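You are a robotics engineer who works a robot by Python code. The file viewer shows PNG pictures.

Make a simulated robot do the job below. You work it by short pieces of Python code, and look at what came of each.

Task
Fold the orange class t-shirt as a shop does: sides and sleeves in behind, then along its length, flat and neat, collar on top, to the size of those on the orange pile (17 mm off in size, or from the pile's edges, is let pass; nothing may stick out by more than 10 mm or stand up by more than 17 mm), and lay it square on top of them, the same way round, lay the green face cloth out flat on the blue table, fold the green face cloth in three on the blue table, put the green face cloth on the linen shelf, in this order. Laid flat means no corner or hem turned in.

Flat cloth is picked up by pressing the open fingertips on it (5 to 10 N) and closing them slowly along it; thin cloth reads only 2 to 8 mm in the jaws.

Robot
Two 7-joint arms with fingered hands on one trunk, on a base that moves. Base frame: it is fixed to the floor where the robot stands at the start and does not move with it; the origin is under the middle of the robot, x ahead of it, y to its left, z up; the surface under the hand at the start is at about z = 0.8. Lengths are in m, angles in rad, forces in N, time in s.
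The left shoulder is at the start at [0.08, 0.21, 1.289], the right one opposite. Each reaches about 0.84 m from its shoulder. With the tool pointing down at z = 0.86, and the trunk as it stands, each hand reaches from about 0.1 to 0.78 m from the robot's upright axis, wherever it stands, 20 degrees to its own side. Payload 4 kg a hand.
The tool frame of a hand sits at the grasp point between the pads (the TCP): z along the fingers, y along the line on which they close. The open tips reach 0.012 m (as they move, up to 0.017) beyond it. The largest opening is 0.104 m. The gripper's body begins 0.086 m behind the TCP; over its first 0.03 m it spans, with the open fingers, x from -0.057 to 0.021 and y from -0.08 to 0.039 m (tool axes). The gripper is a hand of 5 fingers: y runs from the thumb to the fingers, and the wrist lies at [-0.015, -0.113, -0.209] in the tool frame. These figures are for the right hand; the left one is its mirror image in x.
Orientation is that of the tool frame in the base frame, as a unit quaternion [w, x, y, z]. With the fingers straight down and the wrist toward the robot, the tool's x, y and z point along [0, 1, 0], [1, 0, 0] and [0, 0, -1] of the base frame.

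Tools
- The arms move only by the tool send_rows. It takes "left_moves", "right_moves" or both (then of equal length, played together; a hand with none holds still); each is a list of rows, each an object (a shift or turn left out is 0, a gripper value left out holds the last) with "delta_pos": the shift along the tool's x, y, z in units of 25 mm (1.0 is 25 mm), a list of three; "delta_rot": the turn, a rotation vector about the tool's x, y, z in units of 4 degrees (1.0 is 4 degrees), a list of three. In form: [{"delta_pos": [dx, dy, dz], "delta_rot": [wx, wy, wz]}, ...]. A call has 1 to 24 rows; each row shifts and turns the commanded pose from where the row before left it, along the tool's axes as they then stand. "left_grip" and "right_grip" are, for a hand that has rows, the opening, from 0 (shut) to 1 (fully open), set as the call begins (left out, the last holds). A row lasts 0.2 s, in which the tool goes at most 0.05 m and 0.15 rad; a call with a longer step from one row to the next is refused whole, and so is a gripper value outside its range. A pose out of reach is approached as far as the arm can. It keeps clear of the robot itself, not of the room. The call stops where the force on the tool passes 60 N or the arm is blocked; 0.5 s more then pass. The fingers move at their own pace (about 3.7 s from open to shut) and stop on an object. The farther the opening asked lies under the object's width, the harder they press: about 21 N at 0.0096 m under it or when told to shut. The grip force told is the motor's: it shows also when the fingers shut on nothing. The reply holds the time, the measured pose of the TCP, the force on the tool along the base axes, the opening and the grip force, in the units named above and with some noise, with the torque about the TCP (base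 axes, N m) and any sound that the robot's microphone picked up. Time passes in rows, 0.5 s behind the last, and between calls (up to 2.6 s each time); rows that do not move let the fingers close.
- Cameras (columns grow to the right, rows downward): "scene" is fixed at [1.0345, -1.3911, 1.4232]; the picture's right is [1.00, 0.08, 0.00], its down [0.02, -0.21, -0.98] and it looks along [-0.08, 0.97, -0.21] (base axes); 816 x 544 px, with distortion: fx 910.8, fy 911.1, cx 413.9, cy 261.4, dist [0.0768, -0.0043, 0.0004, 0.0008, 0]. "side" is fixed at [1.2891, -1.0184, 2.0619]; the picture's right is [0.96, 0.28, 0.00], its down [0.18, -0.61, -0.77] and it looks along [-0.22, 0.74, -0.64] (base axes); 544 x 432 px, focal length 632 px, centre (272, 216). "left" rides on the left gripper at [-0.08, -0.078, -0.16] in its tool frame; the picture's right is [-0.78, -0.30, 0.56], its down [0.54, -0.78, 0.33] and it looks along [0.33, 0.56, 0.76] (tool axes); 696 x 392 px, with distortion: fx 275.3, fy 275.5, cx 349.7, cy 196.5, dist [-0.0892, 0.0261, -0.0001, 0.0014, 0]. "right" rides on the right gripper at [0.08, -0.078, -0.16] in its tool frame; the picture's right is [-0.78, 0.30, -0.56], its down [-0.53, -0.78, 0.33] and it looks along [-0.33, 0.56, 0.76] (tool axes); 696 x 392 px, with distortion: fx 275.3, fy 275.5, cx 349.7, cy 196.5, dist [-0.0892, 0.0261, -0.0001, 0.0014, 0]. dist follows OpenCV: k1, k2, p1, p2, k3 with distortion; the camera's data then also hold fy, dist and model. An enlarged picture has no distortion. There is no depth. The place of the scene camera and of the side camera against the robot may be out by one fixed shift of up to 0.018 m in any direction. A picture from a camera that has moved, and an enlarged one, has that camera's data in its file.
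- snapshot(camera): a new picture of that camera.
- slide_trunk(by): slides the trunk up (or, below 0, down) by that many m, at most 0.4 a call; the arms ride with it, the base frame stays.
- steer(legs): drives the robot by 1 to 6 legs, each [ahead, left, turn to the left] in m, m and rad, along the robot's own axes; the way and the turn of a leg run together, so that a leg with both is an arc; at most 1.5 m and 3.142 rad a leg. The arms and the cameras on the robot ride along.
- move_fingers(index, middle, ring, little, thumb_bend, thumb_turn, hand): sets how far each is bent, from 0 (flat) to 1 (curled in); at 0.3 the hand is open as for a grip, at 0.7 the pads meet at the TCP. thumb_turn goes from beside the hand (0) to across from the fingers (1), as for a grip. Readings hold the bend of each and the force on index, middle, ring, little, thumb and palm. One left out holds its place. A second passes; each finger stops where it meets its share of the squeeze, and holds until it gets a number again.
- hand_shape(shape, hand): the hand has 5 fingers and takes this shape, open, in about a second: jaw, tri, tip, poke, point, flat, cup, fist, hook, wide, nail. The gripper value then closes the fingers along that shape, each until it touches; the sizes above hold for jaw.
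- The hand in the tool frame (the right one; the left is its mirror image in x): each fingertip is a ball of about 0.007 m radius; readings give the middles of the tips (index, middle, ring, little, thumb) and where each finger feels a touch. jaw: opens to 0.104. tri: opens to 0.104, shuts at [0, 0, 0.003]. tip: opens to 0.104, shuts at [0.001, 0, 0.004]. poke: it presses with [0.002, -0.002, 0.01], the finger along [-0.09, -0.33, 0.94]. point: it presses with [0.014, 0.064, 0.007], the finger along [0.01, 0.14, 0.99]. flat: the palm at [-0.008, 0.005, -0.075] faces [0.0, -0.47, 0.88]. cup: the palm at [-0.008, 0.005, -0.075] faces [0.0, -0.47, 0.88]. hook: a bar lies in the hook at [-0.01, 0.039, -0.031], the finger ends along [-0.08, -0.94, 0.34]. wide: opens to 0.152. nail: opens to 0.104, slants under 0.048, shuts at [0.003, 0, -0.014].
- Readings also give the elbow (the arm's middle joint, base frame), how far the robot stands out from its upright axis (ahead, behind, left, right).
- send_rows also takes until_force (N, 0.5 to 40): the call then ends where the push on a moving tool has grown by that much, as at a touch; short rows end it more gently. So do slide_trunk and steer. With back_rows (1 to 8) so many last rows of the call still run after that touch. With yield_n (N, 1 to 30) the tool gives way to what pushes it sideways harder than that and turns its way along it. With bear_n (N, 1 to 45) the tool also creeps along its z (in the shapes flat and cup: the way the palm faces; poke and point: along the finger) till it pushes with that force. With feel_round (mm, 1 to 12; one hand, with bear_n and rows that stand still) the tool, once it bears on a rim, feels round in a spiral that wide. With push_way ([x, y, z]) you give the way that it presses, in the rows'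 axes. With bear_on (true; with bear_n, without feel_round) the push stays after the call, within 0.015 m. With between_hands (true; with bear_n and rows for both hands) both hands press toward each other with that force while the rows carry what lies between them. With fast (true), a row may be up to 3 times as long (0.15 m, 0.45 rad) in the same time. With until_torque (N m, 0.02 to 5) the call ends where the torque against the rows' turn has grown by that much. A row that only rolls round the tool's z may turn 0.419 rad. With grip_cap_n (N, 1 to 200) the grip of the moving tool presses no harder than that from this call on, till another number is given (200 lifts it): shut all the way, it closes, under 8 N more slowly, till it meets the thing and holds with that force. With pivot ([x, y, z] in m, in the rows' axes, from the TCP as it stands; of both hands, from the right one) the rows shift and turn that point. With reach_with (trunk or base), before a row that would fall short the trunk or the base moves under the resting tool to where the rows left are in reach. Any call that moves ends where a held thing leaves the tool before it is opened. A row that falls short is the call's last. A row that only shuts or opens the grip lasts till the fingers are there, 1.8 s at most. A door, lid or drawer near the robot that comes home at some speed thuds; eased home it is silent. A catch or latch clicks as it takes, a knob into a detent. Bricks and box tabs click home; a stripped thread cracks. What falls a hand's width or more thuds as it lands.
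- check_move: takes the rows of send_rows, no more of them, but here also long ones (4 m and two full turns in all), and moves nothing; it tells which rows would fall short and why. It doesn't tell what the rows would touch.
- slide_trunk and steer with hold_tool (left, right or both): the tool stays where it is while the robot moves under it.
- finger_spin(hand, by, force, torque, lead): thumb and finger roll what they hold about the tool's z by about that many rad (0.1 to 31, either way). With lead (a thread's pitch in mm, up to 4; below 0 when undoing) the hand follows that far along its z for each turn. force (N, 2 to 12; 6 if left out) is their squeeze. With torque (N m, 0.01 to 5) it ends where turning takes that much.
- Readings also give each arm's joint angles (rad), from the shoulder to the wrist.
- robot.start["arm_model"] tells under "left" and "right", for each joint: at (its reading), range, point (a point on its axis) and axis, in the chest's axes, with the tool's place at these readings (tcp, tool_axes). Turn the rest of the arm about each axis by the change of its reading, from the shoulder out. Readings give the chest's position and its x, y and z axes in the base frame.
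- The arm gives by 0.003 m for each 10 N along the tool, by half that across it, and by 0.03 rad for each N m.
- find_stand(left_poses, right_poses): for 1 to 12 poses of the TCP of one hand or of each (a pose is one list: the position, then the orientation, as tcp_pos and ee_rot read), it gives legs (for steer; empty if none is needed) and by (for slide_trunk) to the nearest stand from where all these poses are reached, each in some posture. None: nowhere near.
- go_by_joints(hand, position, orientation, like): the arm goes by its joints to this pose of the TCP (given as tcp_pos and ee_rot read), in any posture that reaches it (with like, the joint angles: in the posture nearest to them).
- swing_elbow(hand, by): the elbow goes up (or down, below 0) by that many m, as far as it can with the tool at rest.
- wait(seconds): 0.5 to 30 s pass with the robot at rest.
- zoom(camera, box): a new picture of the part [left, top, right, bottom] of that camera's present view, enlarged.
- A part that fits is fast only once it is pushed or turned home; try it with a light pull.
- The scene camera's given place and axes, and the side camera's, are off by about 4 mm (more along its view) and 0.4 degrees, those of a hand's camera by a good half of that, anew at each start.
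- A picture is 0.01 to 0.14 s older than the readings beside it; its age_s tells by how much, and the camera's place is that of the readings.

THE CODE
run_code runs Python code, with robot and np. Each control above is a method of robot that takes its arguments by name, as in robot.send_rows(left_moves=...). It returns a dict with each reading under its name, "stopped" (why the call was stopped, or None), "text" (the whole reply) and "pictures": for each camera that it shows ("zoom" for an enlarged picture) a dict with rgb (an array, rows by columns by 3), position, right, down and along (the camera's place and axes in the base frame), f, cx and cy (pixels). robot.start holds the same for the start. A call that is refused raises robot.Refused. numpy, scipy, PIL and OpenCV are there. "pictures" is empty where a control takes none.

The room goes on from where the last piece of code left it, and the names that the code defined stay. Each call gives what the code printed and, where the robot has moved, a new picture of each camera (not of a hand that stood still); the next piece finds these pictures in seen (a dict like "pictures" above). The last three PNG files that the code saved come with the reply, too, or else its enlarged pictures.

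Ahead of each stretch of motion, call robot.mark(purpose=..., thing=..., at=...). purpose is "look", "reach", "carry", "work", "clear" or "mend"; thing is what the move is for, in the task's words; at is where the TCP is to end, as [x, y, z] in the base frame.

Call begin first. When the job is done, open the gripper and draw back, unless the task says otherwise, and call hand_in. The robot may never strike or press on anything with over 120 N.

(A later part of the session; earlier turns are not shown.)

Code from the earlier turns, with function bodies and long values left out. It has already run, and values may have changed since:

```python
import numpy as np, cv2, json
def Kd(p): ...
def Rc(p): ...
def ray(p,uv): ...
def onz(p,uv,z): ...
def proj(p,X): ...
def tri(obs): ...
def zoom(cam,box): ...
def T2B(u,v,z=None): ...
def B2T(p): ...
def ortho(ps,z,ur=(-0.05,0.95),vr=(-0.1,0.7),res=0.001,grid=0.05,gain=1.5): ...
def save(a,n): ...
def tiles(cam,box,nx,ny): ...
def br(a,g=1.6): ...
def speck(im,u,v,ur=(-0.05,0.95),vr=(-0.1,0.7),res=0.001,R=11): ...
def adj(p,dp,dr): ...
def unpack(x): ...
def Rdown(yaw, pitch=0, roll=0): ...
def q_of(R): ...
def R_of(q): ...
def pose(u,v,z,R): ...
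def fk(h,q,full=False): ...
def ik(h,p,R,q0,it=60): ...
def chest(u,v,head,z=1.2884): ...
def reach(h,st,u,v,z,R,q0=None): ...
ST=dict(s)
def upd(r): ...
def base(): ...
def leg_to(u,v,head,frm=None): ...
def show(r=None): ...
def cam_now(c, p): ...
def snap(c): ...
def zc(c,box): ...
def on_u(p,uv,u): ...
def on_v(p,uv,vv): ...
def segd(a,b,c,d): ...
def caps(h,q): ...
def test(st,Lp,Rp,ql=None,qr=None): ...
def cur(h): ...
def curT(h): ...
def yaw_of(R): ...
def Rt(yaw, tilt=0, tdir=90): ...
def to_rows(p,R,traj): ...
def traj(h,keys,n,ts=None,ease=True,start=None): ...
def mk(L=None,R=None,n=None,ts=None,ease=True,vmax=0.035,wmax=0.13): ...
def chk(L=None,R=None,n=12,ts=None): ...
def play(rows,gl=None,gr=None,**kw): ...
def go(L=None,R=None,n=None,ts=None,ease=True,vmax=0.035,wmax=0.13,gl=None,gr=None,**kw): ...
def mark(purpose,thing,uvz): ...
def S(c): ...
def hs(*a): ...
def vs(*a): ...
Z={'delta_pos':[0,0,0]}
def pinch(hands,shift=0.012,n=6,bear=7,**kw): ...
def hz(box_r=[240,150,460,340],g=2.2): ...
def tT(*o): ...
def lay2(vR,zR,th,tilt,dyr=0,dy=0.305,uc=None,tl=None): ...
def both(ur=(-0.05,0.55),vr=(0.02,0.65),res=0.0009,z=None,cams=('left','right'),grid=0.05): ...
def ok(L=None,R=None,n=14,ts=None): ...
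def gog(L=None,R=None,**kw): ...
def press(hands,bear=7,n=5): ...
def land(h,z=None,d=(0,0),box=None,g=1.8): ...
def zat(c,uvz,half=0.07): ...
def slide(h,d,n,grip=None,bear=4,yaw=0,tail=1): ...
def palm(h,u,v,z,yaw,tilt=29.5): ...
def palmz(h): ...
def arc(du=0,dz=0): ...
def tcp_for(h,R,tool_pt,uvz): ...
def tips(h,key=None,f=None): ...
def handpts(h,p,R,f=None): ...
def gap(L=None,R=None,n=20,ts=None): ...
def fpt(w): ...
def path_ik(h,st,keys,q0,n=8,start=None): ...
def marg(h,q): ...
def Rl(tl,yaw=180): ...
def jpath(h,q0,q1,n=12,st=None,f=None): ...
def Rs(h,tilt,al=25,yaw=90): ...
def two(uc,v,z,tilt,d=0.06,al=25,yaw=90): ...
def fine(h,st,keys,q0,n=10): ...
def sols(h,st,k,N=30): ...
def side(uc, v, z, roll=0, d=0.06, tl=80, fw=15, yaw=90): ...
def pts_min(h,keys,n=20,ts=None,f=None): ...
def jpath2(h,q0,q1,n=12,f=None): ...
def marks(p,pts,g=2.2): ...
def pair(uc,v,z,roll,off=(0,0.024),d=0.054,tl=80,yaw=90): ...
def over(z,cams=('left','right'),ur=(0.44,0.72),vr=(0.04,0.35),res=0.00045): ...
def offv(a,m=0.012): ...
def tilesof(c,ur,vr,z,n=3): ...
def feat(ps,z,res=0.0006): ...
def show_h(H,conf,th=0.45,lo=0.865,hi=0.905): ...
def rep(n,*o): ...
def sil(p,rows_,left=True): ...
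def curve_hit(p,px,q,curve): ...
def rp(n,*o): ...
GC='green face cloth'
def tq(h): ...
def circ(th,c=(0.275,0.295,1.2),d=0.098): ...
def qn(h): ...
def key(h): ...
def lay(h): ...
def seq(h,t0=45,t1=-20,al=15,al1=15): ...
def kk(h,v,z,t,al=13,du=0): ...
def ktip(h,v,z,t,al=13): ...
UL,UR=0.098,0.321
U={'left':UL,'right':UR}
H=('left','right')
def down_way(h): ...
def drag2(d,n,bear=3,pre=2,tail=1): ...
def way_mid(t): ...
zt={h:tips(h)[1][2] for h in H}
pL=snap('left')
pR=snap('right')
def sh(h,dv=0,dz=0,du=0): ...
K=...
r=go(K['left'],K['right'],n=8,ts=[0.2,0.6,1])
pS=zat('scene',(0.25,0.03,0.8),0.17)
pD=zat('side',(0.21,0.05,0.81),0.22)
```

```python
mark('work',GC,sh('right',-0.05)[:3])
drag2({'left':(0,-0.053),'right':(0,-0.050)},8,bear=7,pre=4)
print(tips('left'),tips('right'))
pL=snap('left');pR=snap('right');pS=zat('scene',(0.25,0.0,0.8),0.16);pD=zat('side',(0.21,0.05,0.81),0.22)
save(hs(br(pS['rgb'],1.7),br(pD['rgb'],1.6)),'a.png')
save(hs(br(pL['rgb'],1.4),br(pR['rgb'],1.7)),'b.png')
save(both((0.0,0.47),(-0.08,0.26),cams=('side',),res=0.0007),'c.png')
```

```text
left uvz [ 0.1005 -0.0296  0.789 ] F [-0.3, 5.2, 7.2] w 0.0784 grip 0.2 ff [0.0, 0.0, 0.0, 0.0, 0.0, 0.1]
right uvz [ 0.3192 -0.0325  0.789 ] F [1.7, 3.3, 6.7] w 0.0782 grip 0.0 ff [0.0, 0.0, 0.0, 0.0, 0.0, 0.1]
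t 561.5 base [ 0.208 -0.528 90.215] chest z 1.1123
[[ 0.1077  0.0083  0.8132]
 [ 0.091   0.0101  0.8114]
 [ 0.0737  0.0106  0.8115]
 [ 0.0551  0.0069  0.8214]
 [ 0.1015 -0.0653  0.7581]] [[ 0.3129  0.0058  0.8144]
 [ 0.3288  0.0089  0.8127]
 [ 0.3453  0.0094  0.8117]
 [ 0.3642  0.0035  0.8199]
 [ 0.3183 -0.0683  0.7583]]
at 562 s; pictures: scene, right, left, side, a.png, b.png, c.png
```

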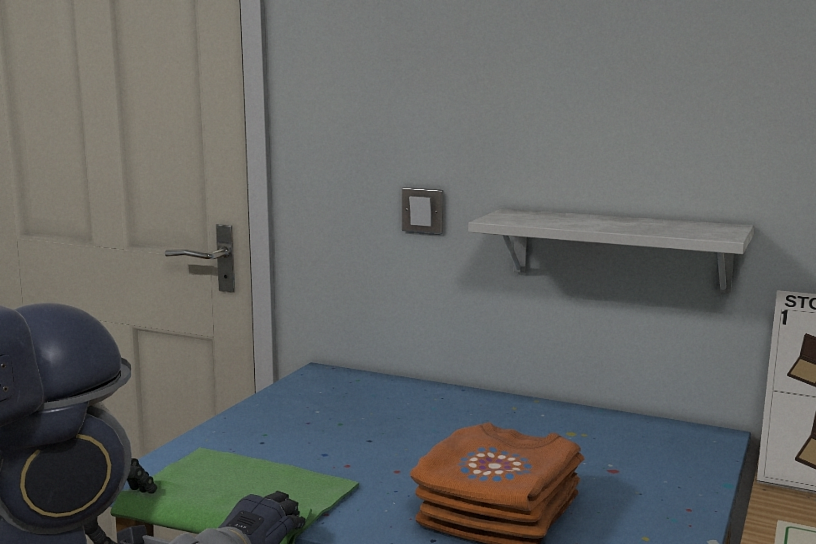

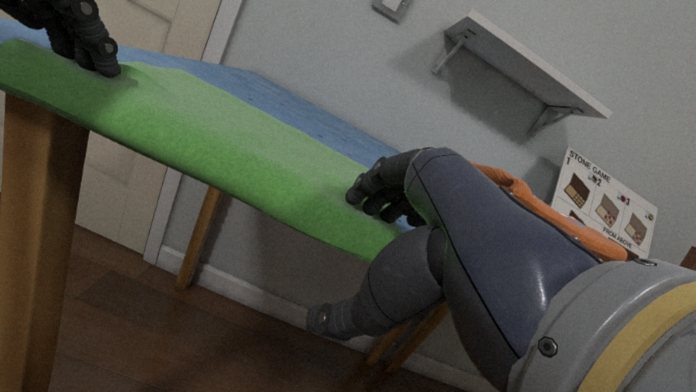

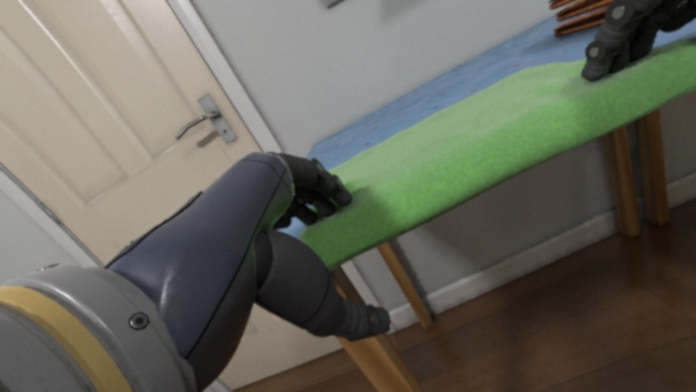

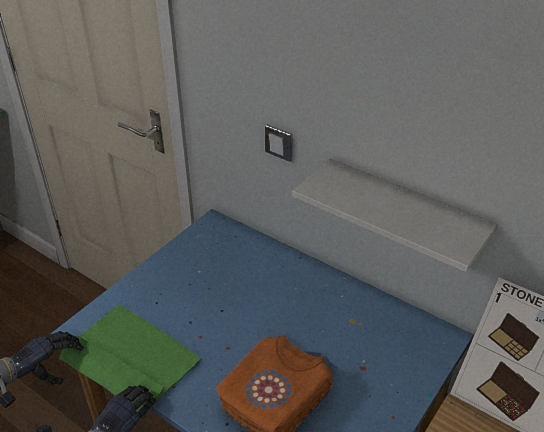

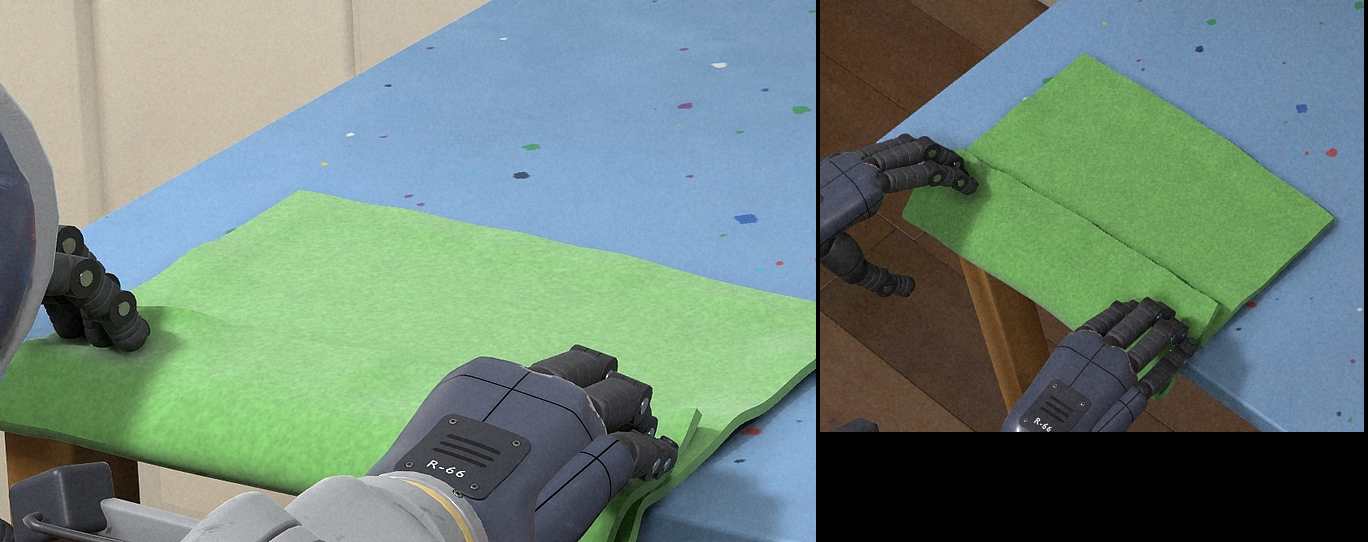

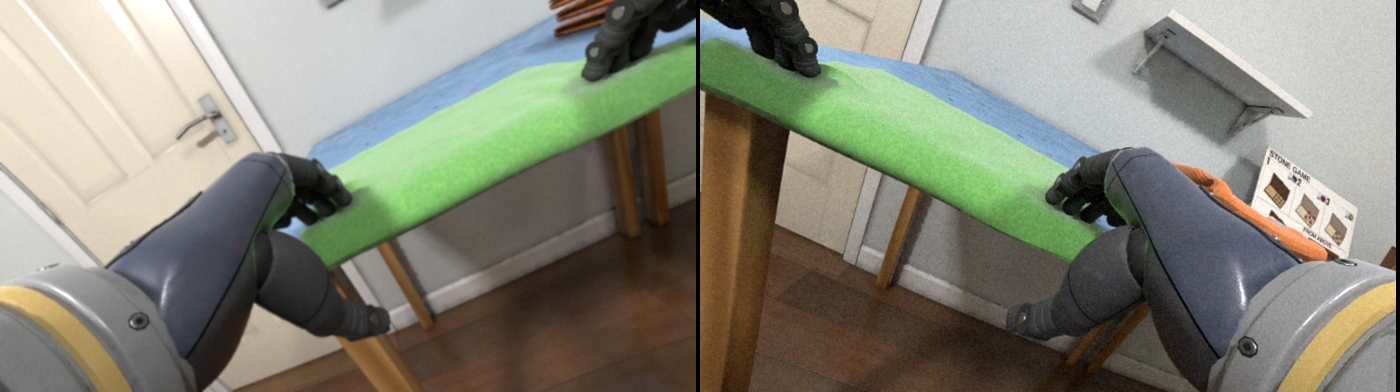

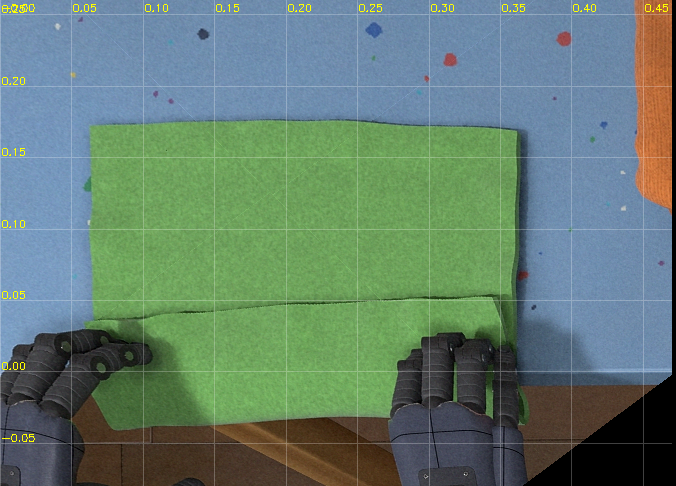

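```python
def close_rows(fkeys,w0,w1,n,tail=0,al=13):
    # fkeys[h]: list of (fraction, v, z, tilt) for the middle fingertip while the jaw goes from w0 to w1 at its own pace
    rows={}
    for h in H:
        f0=np.array(ST[h+'_fingertips'])[1]; A=np.array(fkeys[h],float); P=[]
        for i in range(1,n+1):
            s=i/n; v,z,t=[np.interp(s,A[:,0],A[:,j]) for j in(1,2,3)]
            dw=min(abs(w1-w0),0.0281*0.2*i)*np.sign(w1-w0); f=f0+np.array([0,dw/2,0]); R=Rs(h,t,al,90)
            k=tcp_for(h,R,f,(0,v,z)); P.append((T2B(U[h],k[1],k[2]),R))
        rows[h+'_moves']=to_rows(*cur(h),P)+[Z]*tail
    return rows
fk={h:[(0,tips(h)[1][1],0.8118,36),(0.55,0.010,0.8118,51),(1,0.010,0.8118,52)] for h in H}
rows=close_rows(fk,0.078,0.031,9)
print(robot.check_move(**rows)['text'][:300])
mark('reach',GC,(UR,-0.006,0.797))
r=play(rows,0.30,0.30); show(r)
print(tips('left'),tips('right'))
save(hs(br(zc('left',[260,130,460,300])['rgb'],1.4),br(zc('right',[236,130,436,300])['rgb'],1.7)),'b.png')
save(hs(br(zat('scene',(0.22,0.0,0.8),0.16)['rgb'],1.7),br(zat('side',(0.21,0.02,0.81),0.2)['rgb'],1.6)),'a.png')
```

```text
every row is in reach
left fingertips at the last pose, as now bent (base frame): [[0.545, -0.167, 0.829], [0.531, -0.158, 0.826], [0.515, -0.152, 0.826], [0.496, -0.152, 0.834], [0.52, -0.219, 0.756]]
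right fingertips at the last pose, as now bent (base frame): [[0.742, -0.241, 0.825], [0.759, -0.2
left uvz [ 0.0981 -0.0082  0.797 ] F [-0.7, 2.4, 8.0] w 0.0286 grip 4.6 ff [0.0, 0.0, 0.0, 0.1, 0.0, 0.0]
right uvz [ 0.3204 -0.0102  0.7931] F [0.1, 1.5, 1.7] w 0.0371 grip 0.1 ff [0.0, 0.0, 0.0, 0.0, 0.1, 0.0]
t 564.0 base [ 0.209 -0.528 90.215] chest z 1.1119
[[ 0.1047  0.0052  0.8118]
 [ 0.0875  0.0116  0.8133]
 [ 0.071   0.012   0.8139]
 [ 0.0543  0.0018  0.8141]
 [ 0.0997 -0.0138  0.7902]] [[ 0.3138  0.0083  0.8124]
 [ 0.3309  0.0145  0.8143]
 [ 0.3473  0.0141  0.8143]
 [ 0.3648  0.0047  0.8146]
 [ 0.3198 -0.0217  0.7739]]
at 565 s; pictures: scene, right, left, side, b.png, a.png
```

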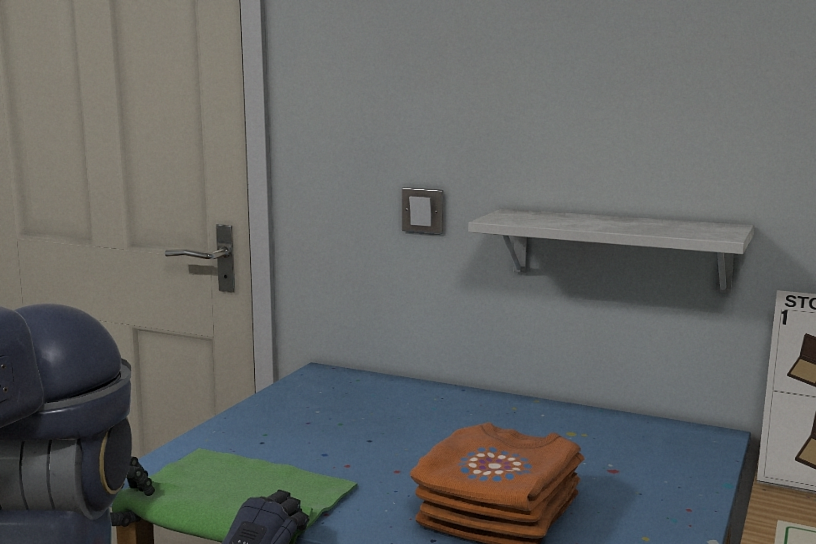

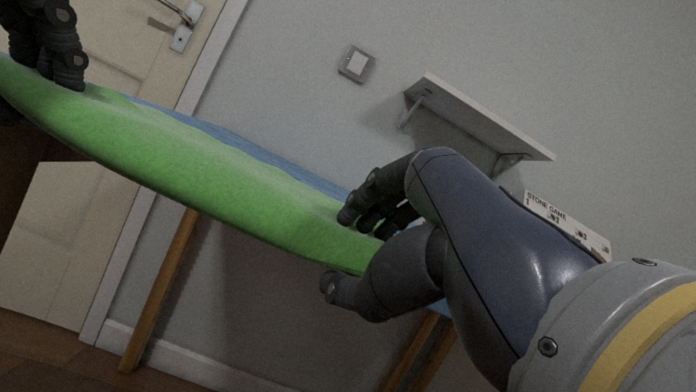

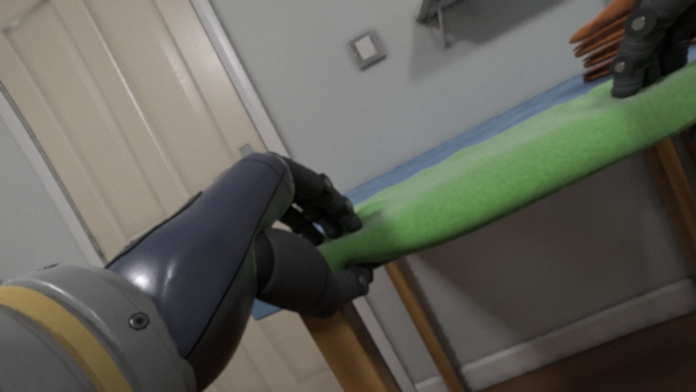

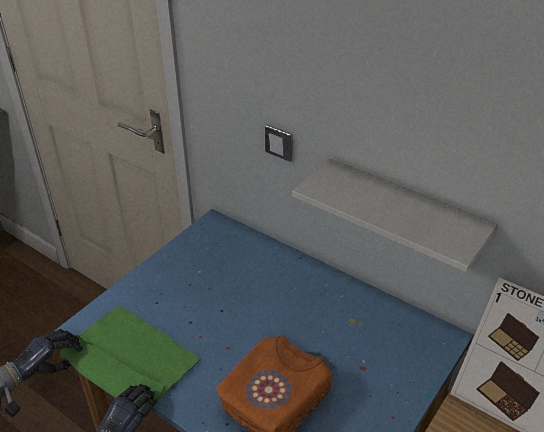

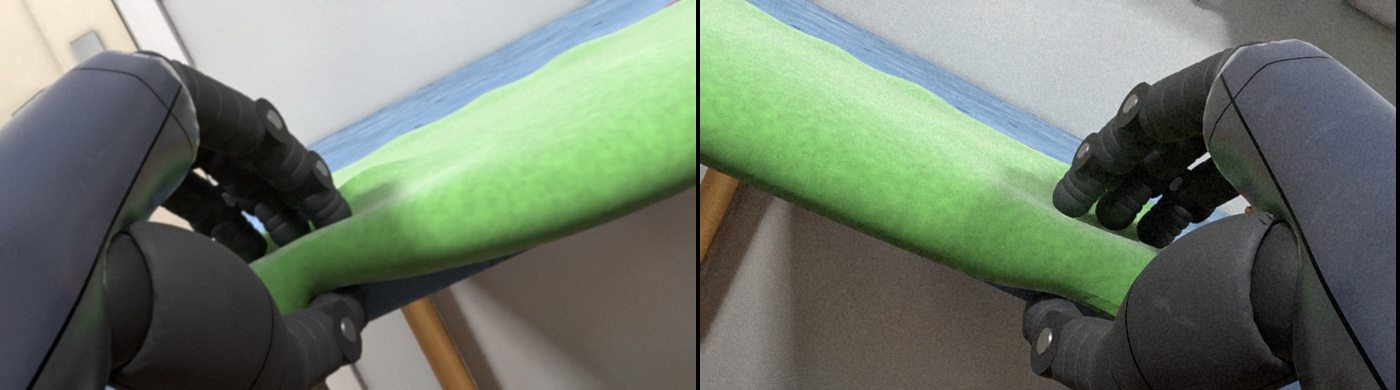

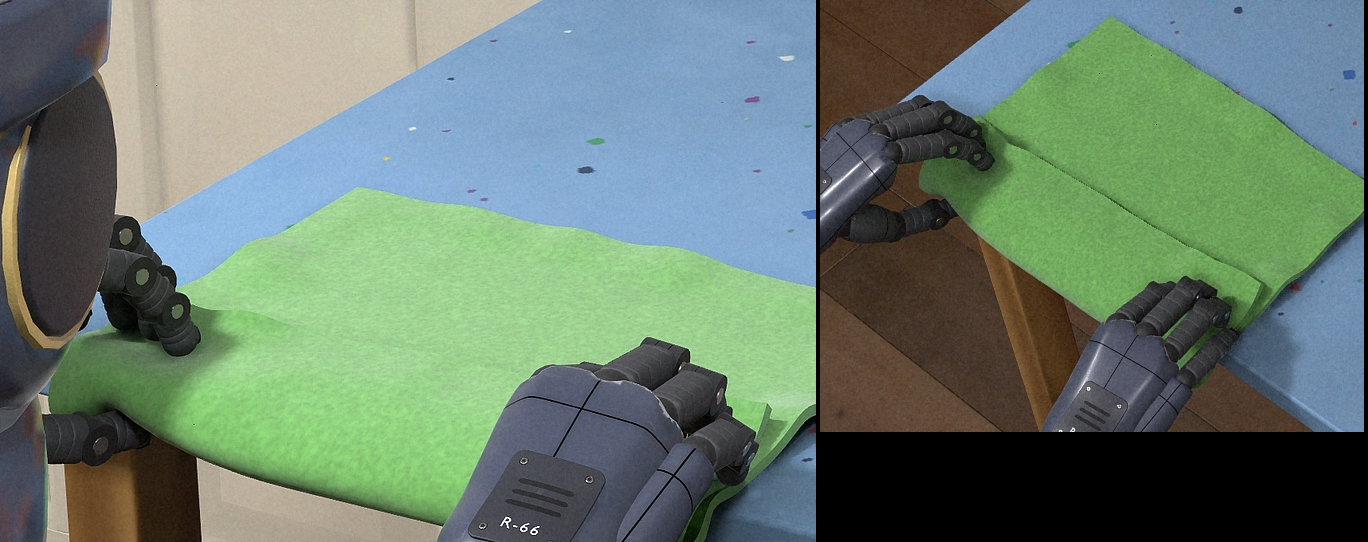

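```python
K={h:[kk(h,-0.0115,0.809,50)] for h in H}
rows=mk(K['left'],K['right'],n=5,ease=False)
for h in rows: rows[h]+= [Z]*4
r=play(rows,0.0,0.0); show(r)
print(tips('left'),tips('right'))
save(hs(br(zc('left',[260,150,460,320])['rgb'],1.4),br(zc('right',[236,150,436,320])['rgb'],1.7)),'b.png')
save(hs(br(zat('scene',(0.22,0.0,0.8),0.16)['rgb'],1.7),br(zat('side',(0.21,0.02,0.81),0.2)['rgb'],1.6)),'a.png')
save(both((0.0,0.47),(-0.08,0.26),cams=('side',),res=0.0007),'c.png')
```

```text
left uvz [ 0.0983 -0.0117  0.8068] F [1.2, 2.1, 2.4] w 0.0131 grip 20.9 ff [0.1, 0.0, 0.0, 0.0, 0.1, 0.1]
right uvz [ 0.3205 -0.0111  0.8089] F [-0.3, 2.5, 4.7] w 0.0 grip 21.1 ff [0.0, 0.0, 0.1, 0.0, 0.0, 0.0]
t 566.8 base [ 0.208 -0.528 90.215] chest z 1.1119
[[ 0.1041  0.0001  0.8168]
 [ 0.088   0.0026  0.8155]
 [ 0.0715  0.0008  0.8134]
 [ 0.0538 -0.0049  0.817 ]
 [ 0.0987 -0.0143  0.8061]] [[ 0.3184 -0.0013  0.8128]
 [ 0.3306  0.0017  0.8123]
 [ 0.3472  0.0055  0.8211]
 [ 0.3648 -0.0106  0.8136]
 [ 0.3215 -0.0132  0.7995]]
at 567 s; pictures: scene, right, left, side, b.png, a.png, c.png
```

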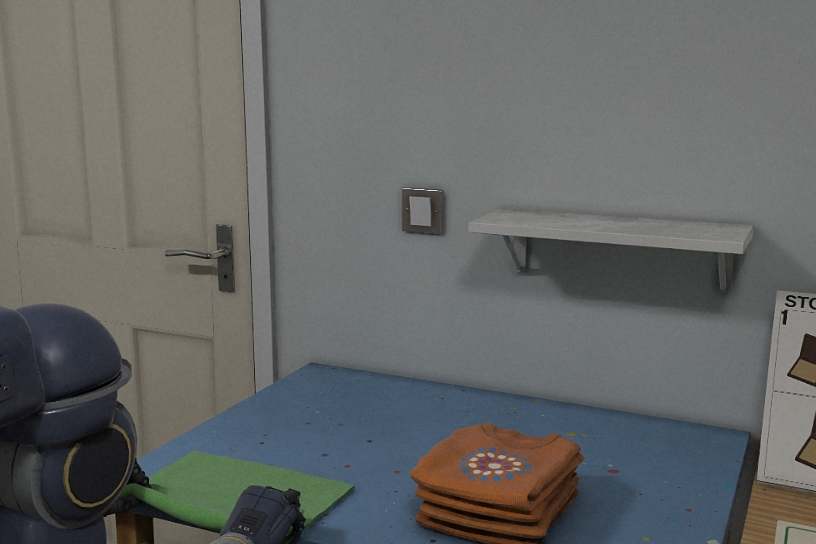

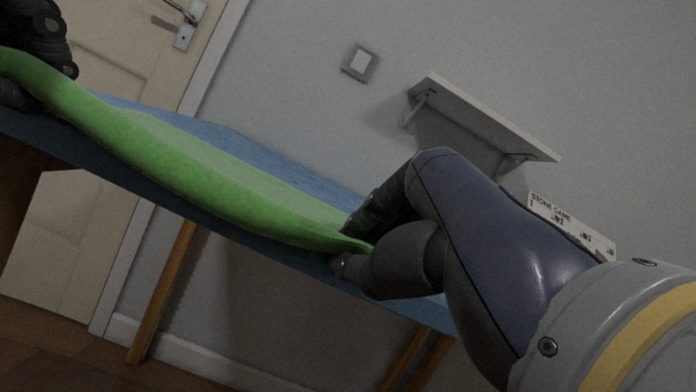

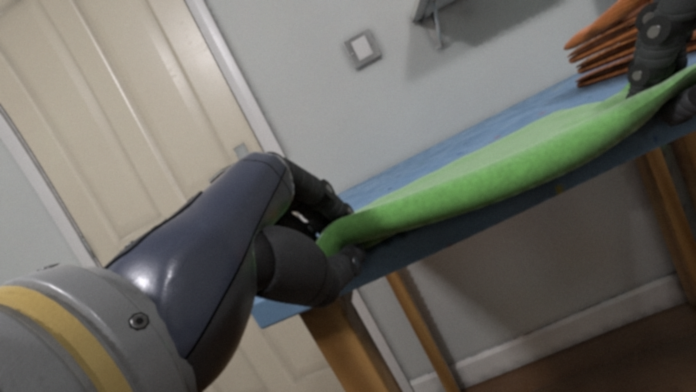

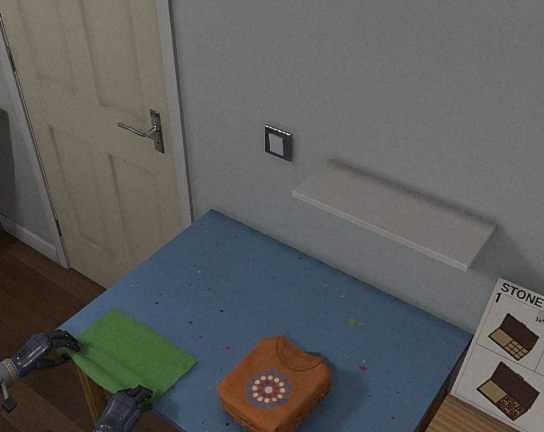

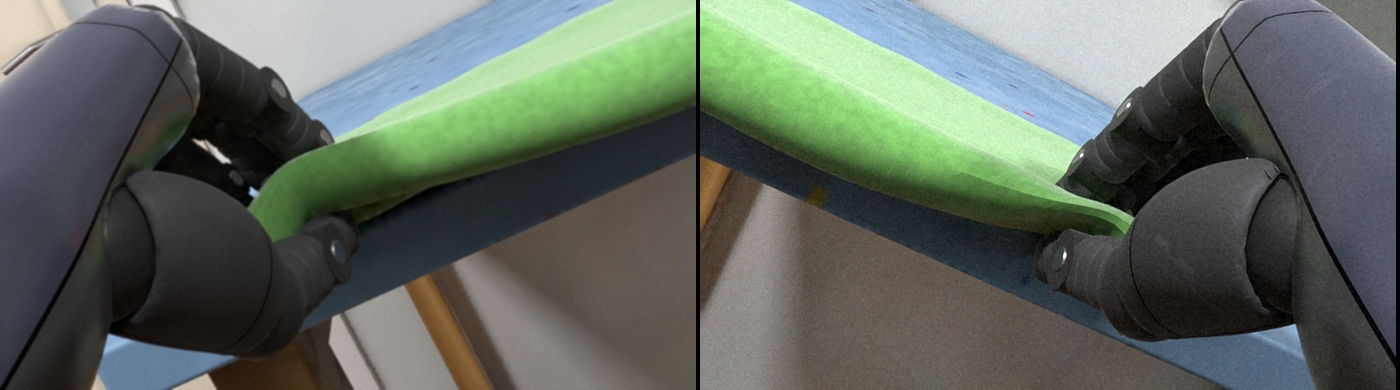

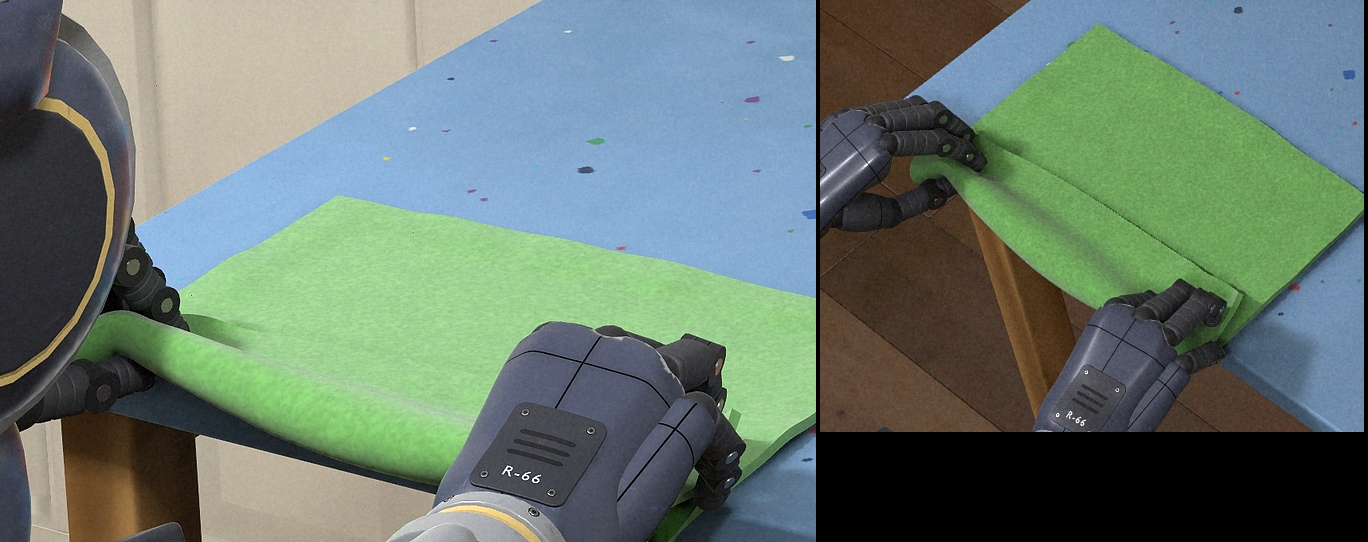

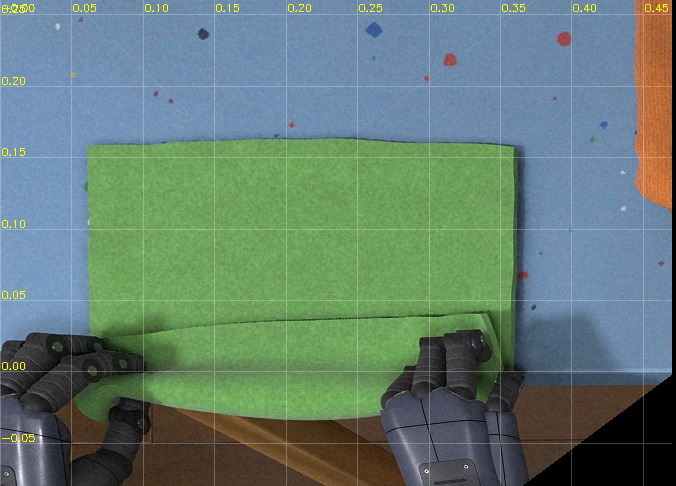

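```python
ks=[(-0.038,0.815,46),(-0.0635,0.817,38),(-0.047,0.843,18),(-0.008,0.857,-4),(0.028,0.850,-19),(0.050,0.837,-27)]
K={h:[kk(h,*k) for k in ks] for h in H}
ts=[0.12,0.26,0.46,0.68,0.86,1]
print(gap(K['left'],K['right'],n=8,ts=ts))
st=(*base(),ST['chest position'][2])
for h in H:
    Q,e,m,dq,el=fine(h,st,[key(h)]+K[h],qn(h),n=6); print(h,round(e,4),round(m,2),round(dq,2),np.round(el[-1],2))
mark('work',GC,K['right'][-1][:3])
gog(K['left'],K['right'],ts=ts,n=23)
print(tips('left'),tips('right'))
save(hs(br(zat('scene',(0.30,0.05,0.81),0.12)['rgb'],1.7),br(zat('side',(0.21,0.05,0.81),0.2)['rgb'],1.6)),'a.png')
save(hs(br(snap('left')['rgb'],1.4),br(snap('right')['rgb'],1.7)),'b.png')
save(both((0.0,0.47),(-0.06,0.2),cams=('left','right','side'),res=0.001),'c.png')
```

```text
[0.14  0.139 0.139 0.139 0.139 0.139 0.139 0.139]
Traceback (most recent call last):
  File "code102", line 2, in fine
    o=path_ik(h,st,keys[1:],q0,n=n,start=(T2B(*keys[0][:3]),keys[0][3]))
  File "code85", line 5, in path_ik
    q,e,el=reach(h,st,*B2T(p),R,q0=q); out.append((q.copy(),e,el))
           ~~~~~^^^^^^^^^^^^^^^^^^^^^
  File "code8", line 28, in reach
    c,Rc_=chest(*st); q,e,el=ik(h,Rc_.T@(T2B(u,v,z)-c),Rc_.T@R,q0 if q0 is not None else AM[h]['at'])
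                             ~~^^^^^^^^^^^^^^^^^^^^^^^^^^^^^^^^^^^^^^^^^^^^^^^^^^^^^^^^^^^^^^^^^^^^^^
  File "code8", line 15, in ik
    T,A,pts,axs=fk(h,q,True)
                ~~^^^^^^^^^^
TypeError: 'dict' object is not callable
at 567 s; pictures: none, as the robot has not moved
```

```python
import linecache
src=''.join(linecache.getlines(ik.__code__.co_filename))
i=src.index('def fk'); j=src.index('\ndef ',i+5); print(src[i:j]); exec(src[i:j])
for h in H:
    Q,e,m,dq,el=fine(h,st,[key(h)]+K[h],qn(h),n=6); print(h,round(e,4),round(m,2),round(dq,2),np.round(el[-1],2))
```

```text
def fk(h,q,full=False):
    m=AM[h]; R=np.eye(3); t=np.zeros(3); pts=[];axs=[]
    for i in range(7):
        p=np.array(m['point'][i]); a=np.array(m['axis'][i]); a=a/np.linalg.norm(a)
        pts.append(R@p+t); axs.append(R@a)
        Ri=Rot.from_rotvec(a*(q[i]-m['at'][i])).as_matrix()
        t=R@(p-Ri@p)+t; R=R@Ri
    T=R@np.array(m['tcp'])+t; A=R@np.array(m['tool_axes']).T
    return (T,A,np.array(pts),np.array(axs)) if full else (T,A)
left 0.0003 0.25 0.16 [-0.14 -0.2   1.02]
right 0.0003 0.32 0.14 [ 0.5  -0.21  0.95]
at 567 s; pictures: none, as the robot has not moved
```

```python
mark('work',GC,K['right'][-1][:3])
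gog(K['left'],K['right'],ts=ts,n=23)
print(tips('left'),tips('right'))
save(hs(br(zat('scene',(0.30,0.05,0.81),0.12)['rgb'],1.7),br(zat('side',(0.21,0.05,0.81),0.2)['rgb'],1.6)),'a.png')
save(hs(br(snap('left')['rgb'],1.4),br(snap('right')['rgb'],1.7)),'b.png')
save(both((0.0,0.47),(-0.06,0.2),cams=('left','right','side'),res=0.001),'c.png')
```

```text
left uvz [0.0982 0.051  0.8356] F [-1.3, -0.6, 0.7] w 0.0101 grip 20.6 ff [0.0, 0.1, 0.0, 0.0, 0.0, 0.0]
right uvz [0.322  0.0507 0.8351] F [-3.4, 3.0, 0.7] w 0.0 grip 20.9 ff [0.0, 0.0, 0.0, 0.0, 0.0, 0.0]
t 571.8 base [ 0.208 -0.528 90.215] chest z 1.1124
[[0.106  0.0611 0.8269]
 [0.0885 0.0596 0.8251]
 [0.0723 0.0555 0.8278]
 [0.0532 0.0597 0.8326]
 [0.1009 0.0476 0.8374]] [[0.32   0.055  0.8268]
 [0.332  0.0547 0.8269]
 [0.3484 0.0535 0.8274]
 [0.3662 0.0552 0.8358]
 [0.3233 0.0382 0.8354]]
at 572 s; pictures: scene, right, left, side, a.png, b.png, c.png
```

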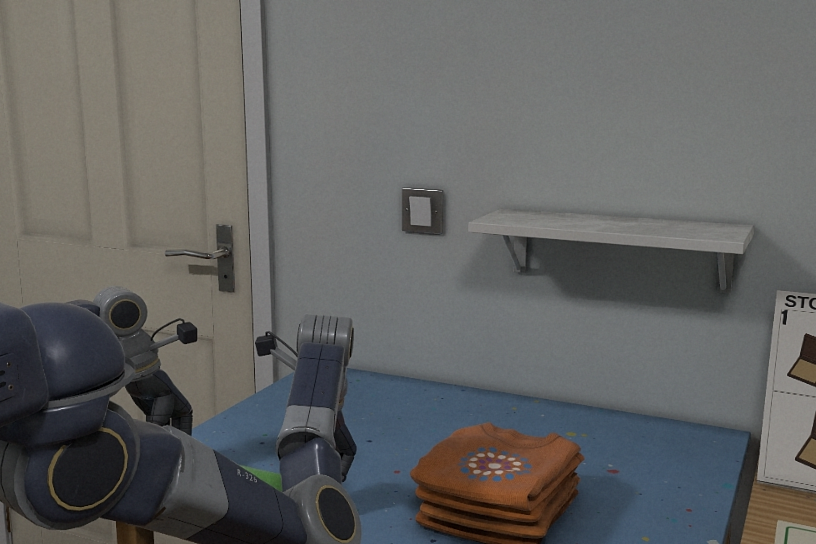

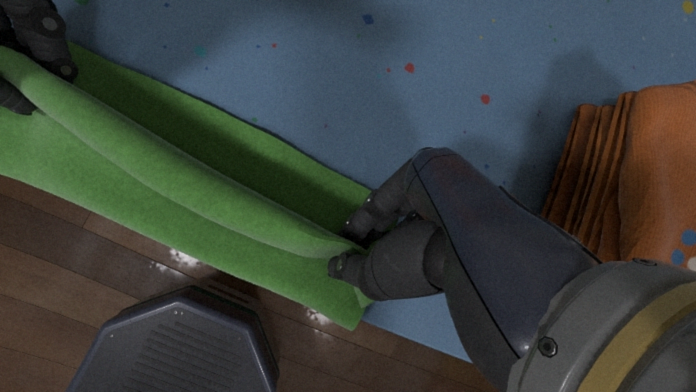

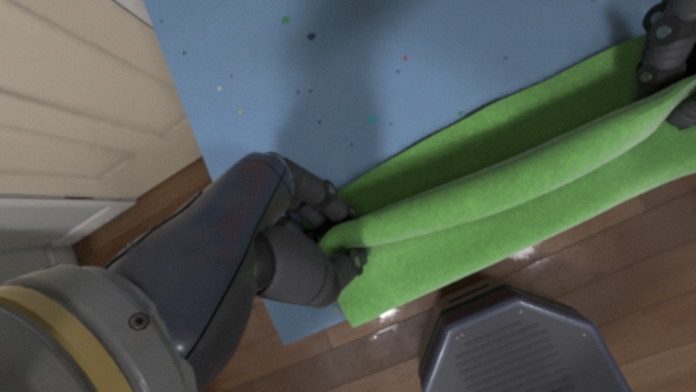

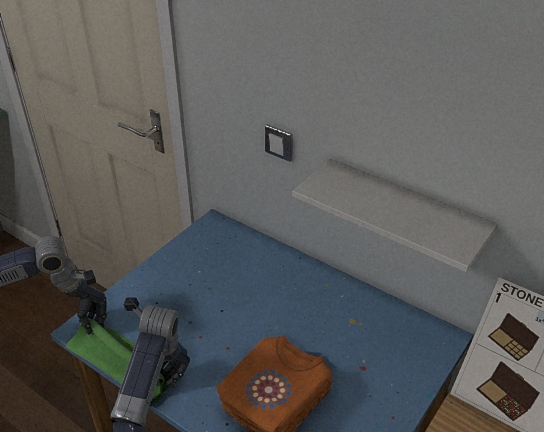

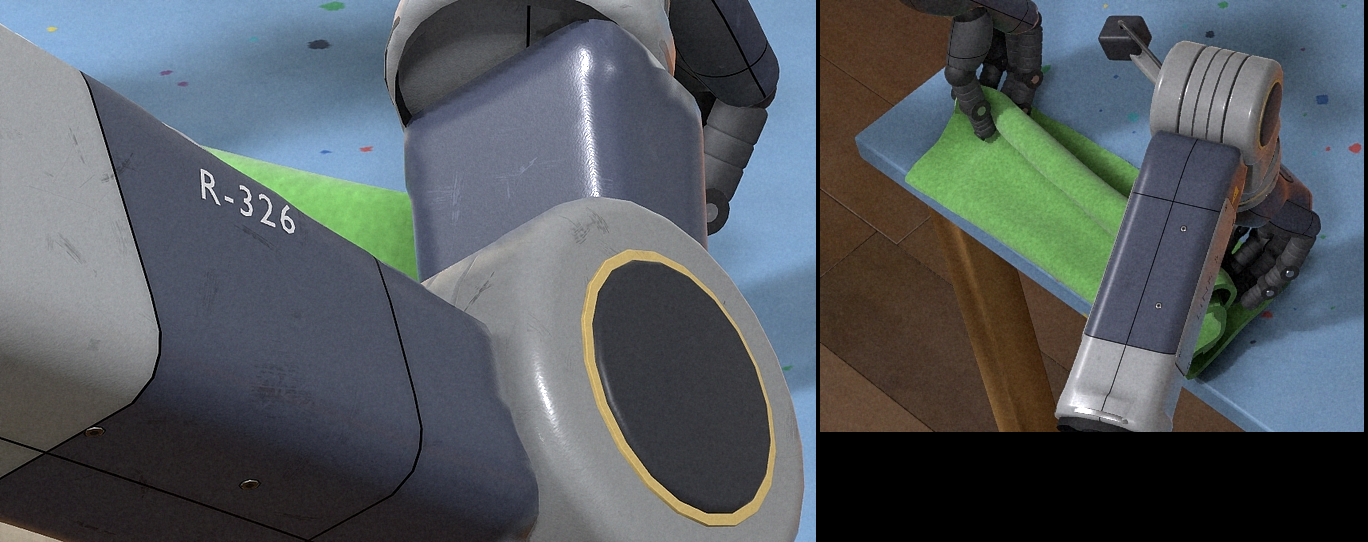

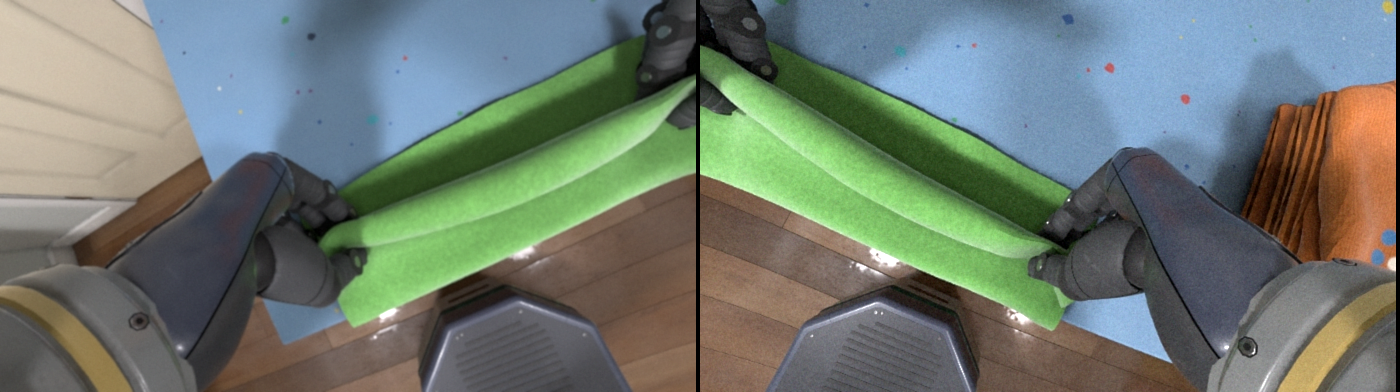

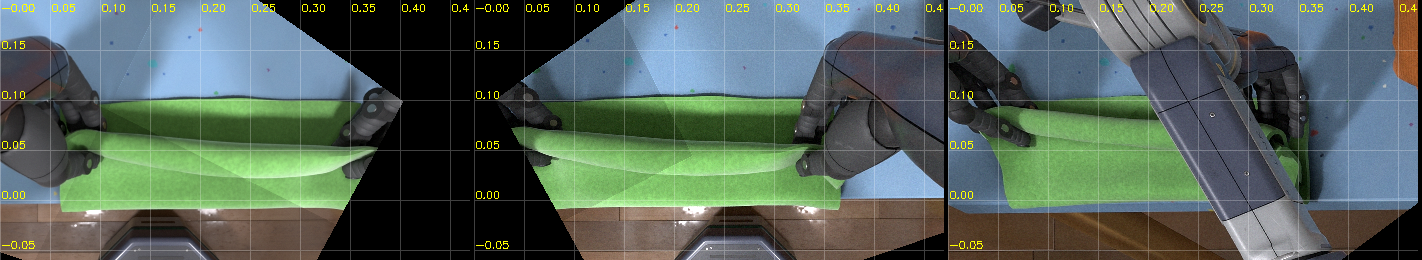

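```python
pD=zat('side',(0.345,0.045,0.825),0.075); pD2=zat('side',(0.08,0.05,0.825),0.075)
pL=zc('left',[290,120,696,350]); pR=zc('right',[0,40,406,350])
save(hs(br(pD['rgb'],2.3),br(pD2['rgb'],2.0)),'a.png')
save(hs(br(zc('left',[280,180,420,340])['rgb'],1.7),br(zc('right',[280,180,420,340])['rgb'],2.0)),'b.png')
pL=snap('left');pR=snap('right')
for px in [(380,213),(450,186),(520,158),(600,120),(650,98)]: print('far side',px,curve_hit(pL,px,pR,[(20,55),(60,80),(120,120),(180,152),(240,185),(300,218),(350,240)]))
for px in [(400,241),(460,224),(530,198),(600,168),(650,136)]: print('near side',px,curve_hit(pL,px,pR,[(40,110),(100,155),(160,194),(220,226),(280,250),(325,258)]))
for px in [(356,326),(430,292),(520,250),(600,212),(690,175)]: print('crease 2',px,curve_hit(pL,px,pR,[(0,175),(60,195),(120,222),(200,260),(280,295),(352,330)]))
```

```text
far side (380, 213) (array([0.125, 0.064, 0.817]), 0.0)
far side (450, 186) (array([0.195, 0.059, 0.735]), 0.0)
far side (520, 158) (array([0.288, 0.053, 0.689]), 0.7)
far side (600, 120) (array([0.281, 0.056, 0.835]), 1.0)
far side (650, 98) (array([0.283, 0.056, 0.868]), 1.3)
near side (400, 241) (array([0.13 , 0.04 , 0.832]), 0.0)
near side (460, 224) (array([0.171, 0.033, 0.831]), 0.0)
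near side (530, 198) (array([0.225, 0.027, 0.819]), 0.0)
near side (600, 168) (array([0.244, 0.034, 0.868]), 0.8)
near side (650, 136) (array([0.231, 0.045, 0.92 ]), 0.0)
crease 2 (356, 326) (array([0.207, 0.121, 1.219]), 0.0)
crease 2 (430, 292) (array([0.134, 0.009, 0.86 ]), 0.0)
crease 2 (520, 250) (array([0.177, 0.023, 0.904]), 0.0)
crease 2 (600, 212) (array([0.198, 0.031, 0.929]), 0.0)
crease 2 (690, 175) (array([ 0.386, -0.027,  0.743]), 0.0)
at 572 s; pictures: a.png, b.png
```

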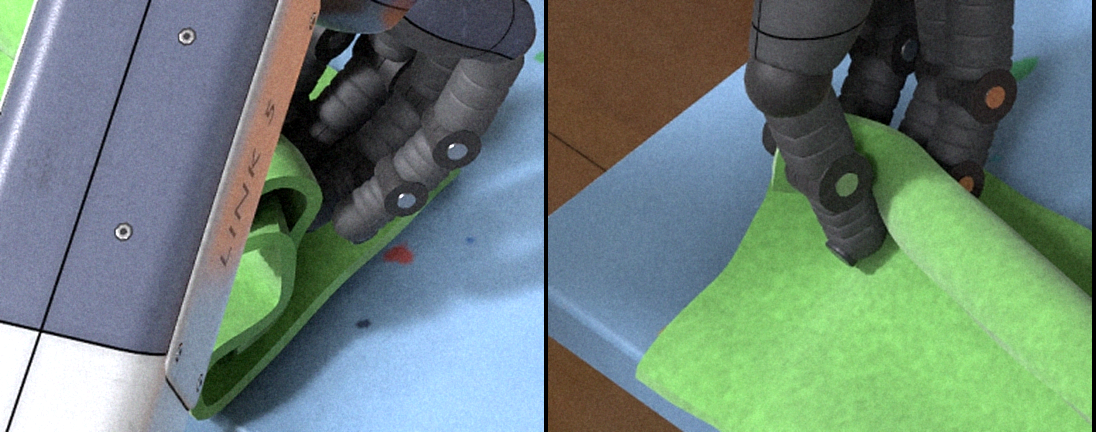

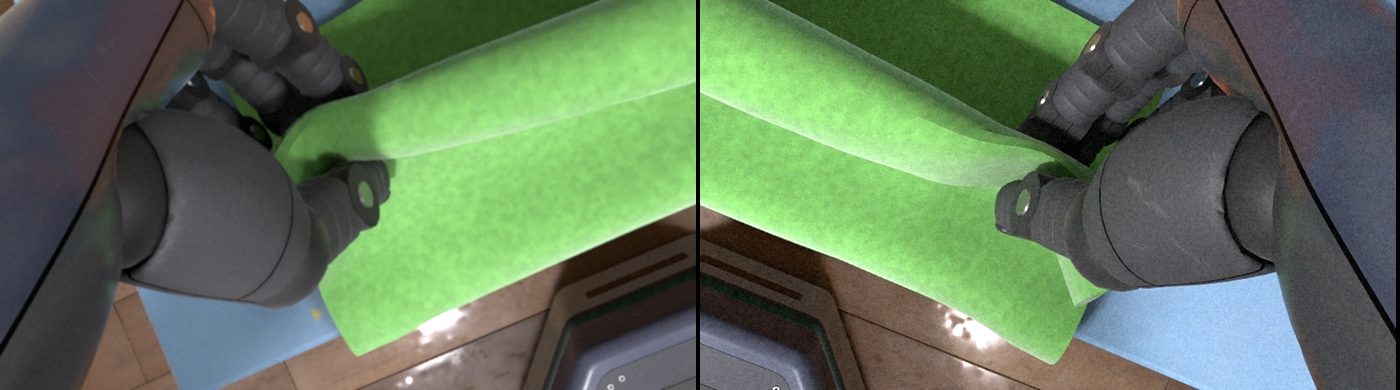

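```python
K={h:[kk(h,0.058,0.832,-39)] for h in H}
for h in H:
    Q,e,m,dq,el=fine(h,st,[key(h)]+K[h]+[kk(h,0.10,0.85,-36)],qn(h),n=6); print(h,round(e,4),round(m,2),round(dq,2),np.round(el[-1],2))
mark('work',GC,K['right'][-1][:3])
gog(K['left'],K['right'],n=4)
print(tips('left'),tips('right'))
save(hs(br(snap('left')['rgb'],1.4),br(snap('right')['rgb'],1.7)),'b.png')
save(both((0.0,0.47),(-0.06,0.2),cams=('left','right','side'),res=0.001),'c.png')
```

```text
left 0.0002 0.36 0.09 [-0.06 -0.16  1.06]
right 0.0003 0.28 0.08 [ 0.45 -0.16  1.03]
left uvz [0.0979 0.0582 0.8325] F [-2.1, 0.0, 0.1] w 0.0099 grip 20.5 ff [0.0, 0.0, 0.1, 0.0, 0.0, 0.1]
right uvz [0.3207 0.0578 0.8324] F [0.6, 4.5, 0.0] w 0.0 grip 20.8 ff [0.0, 0.0, 0.0, 0.1, 0.1, 0.1]
t 573.3 base [ 0.208 -0.528 90.215] chest z 1.1124
[[0.1057 0.0664 0.8219]
 [0.088  0.0656 0.8205]
 [0.0719 0.0611 0.824 ]
 [0.0529 0.0662 0.8278]
 [0.1006 0.0553 0.835 ]] [[0.3187 0.0603 0.8234]
 [0.3307 0.0601 0.8236]
 [0.3472 0.0586 0.8258]
 [0.3649 0.0624 0.8323]
 [0.322  0.0456 0.8353]]
at 573 s; pictures: scene, right, left, side, b.png, c.png
```

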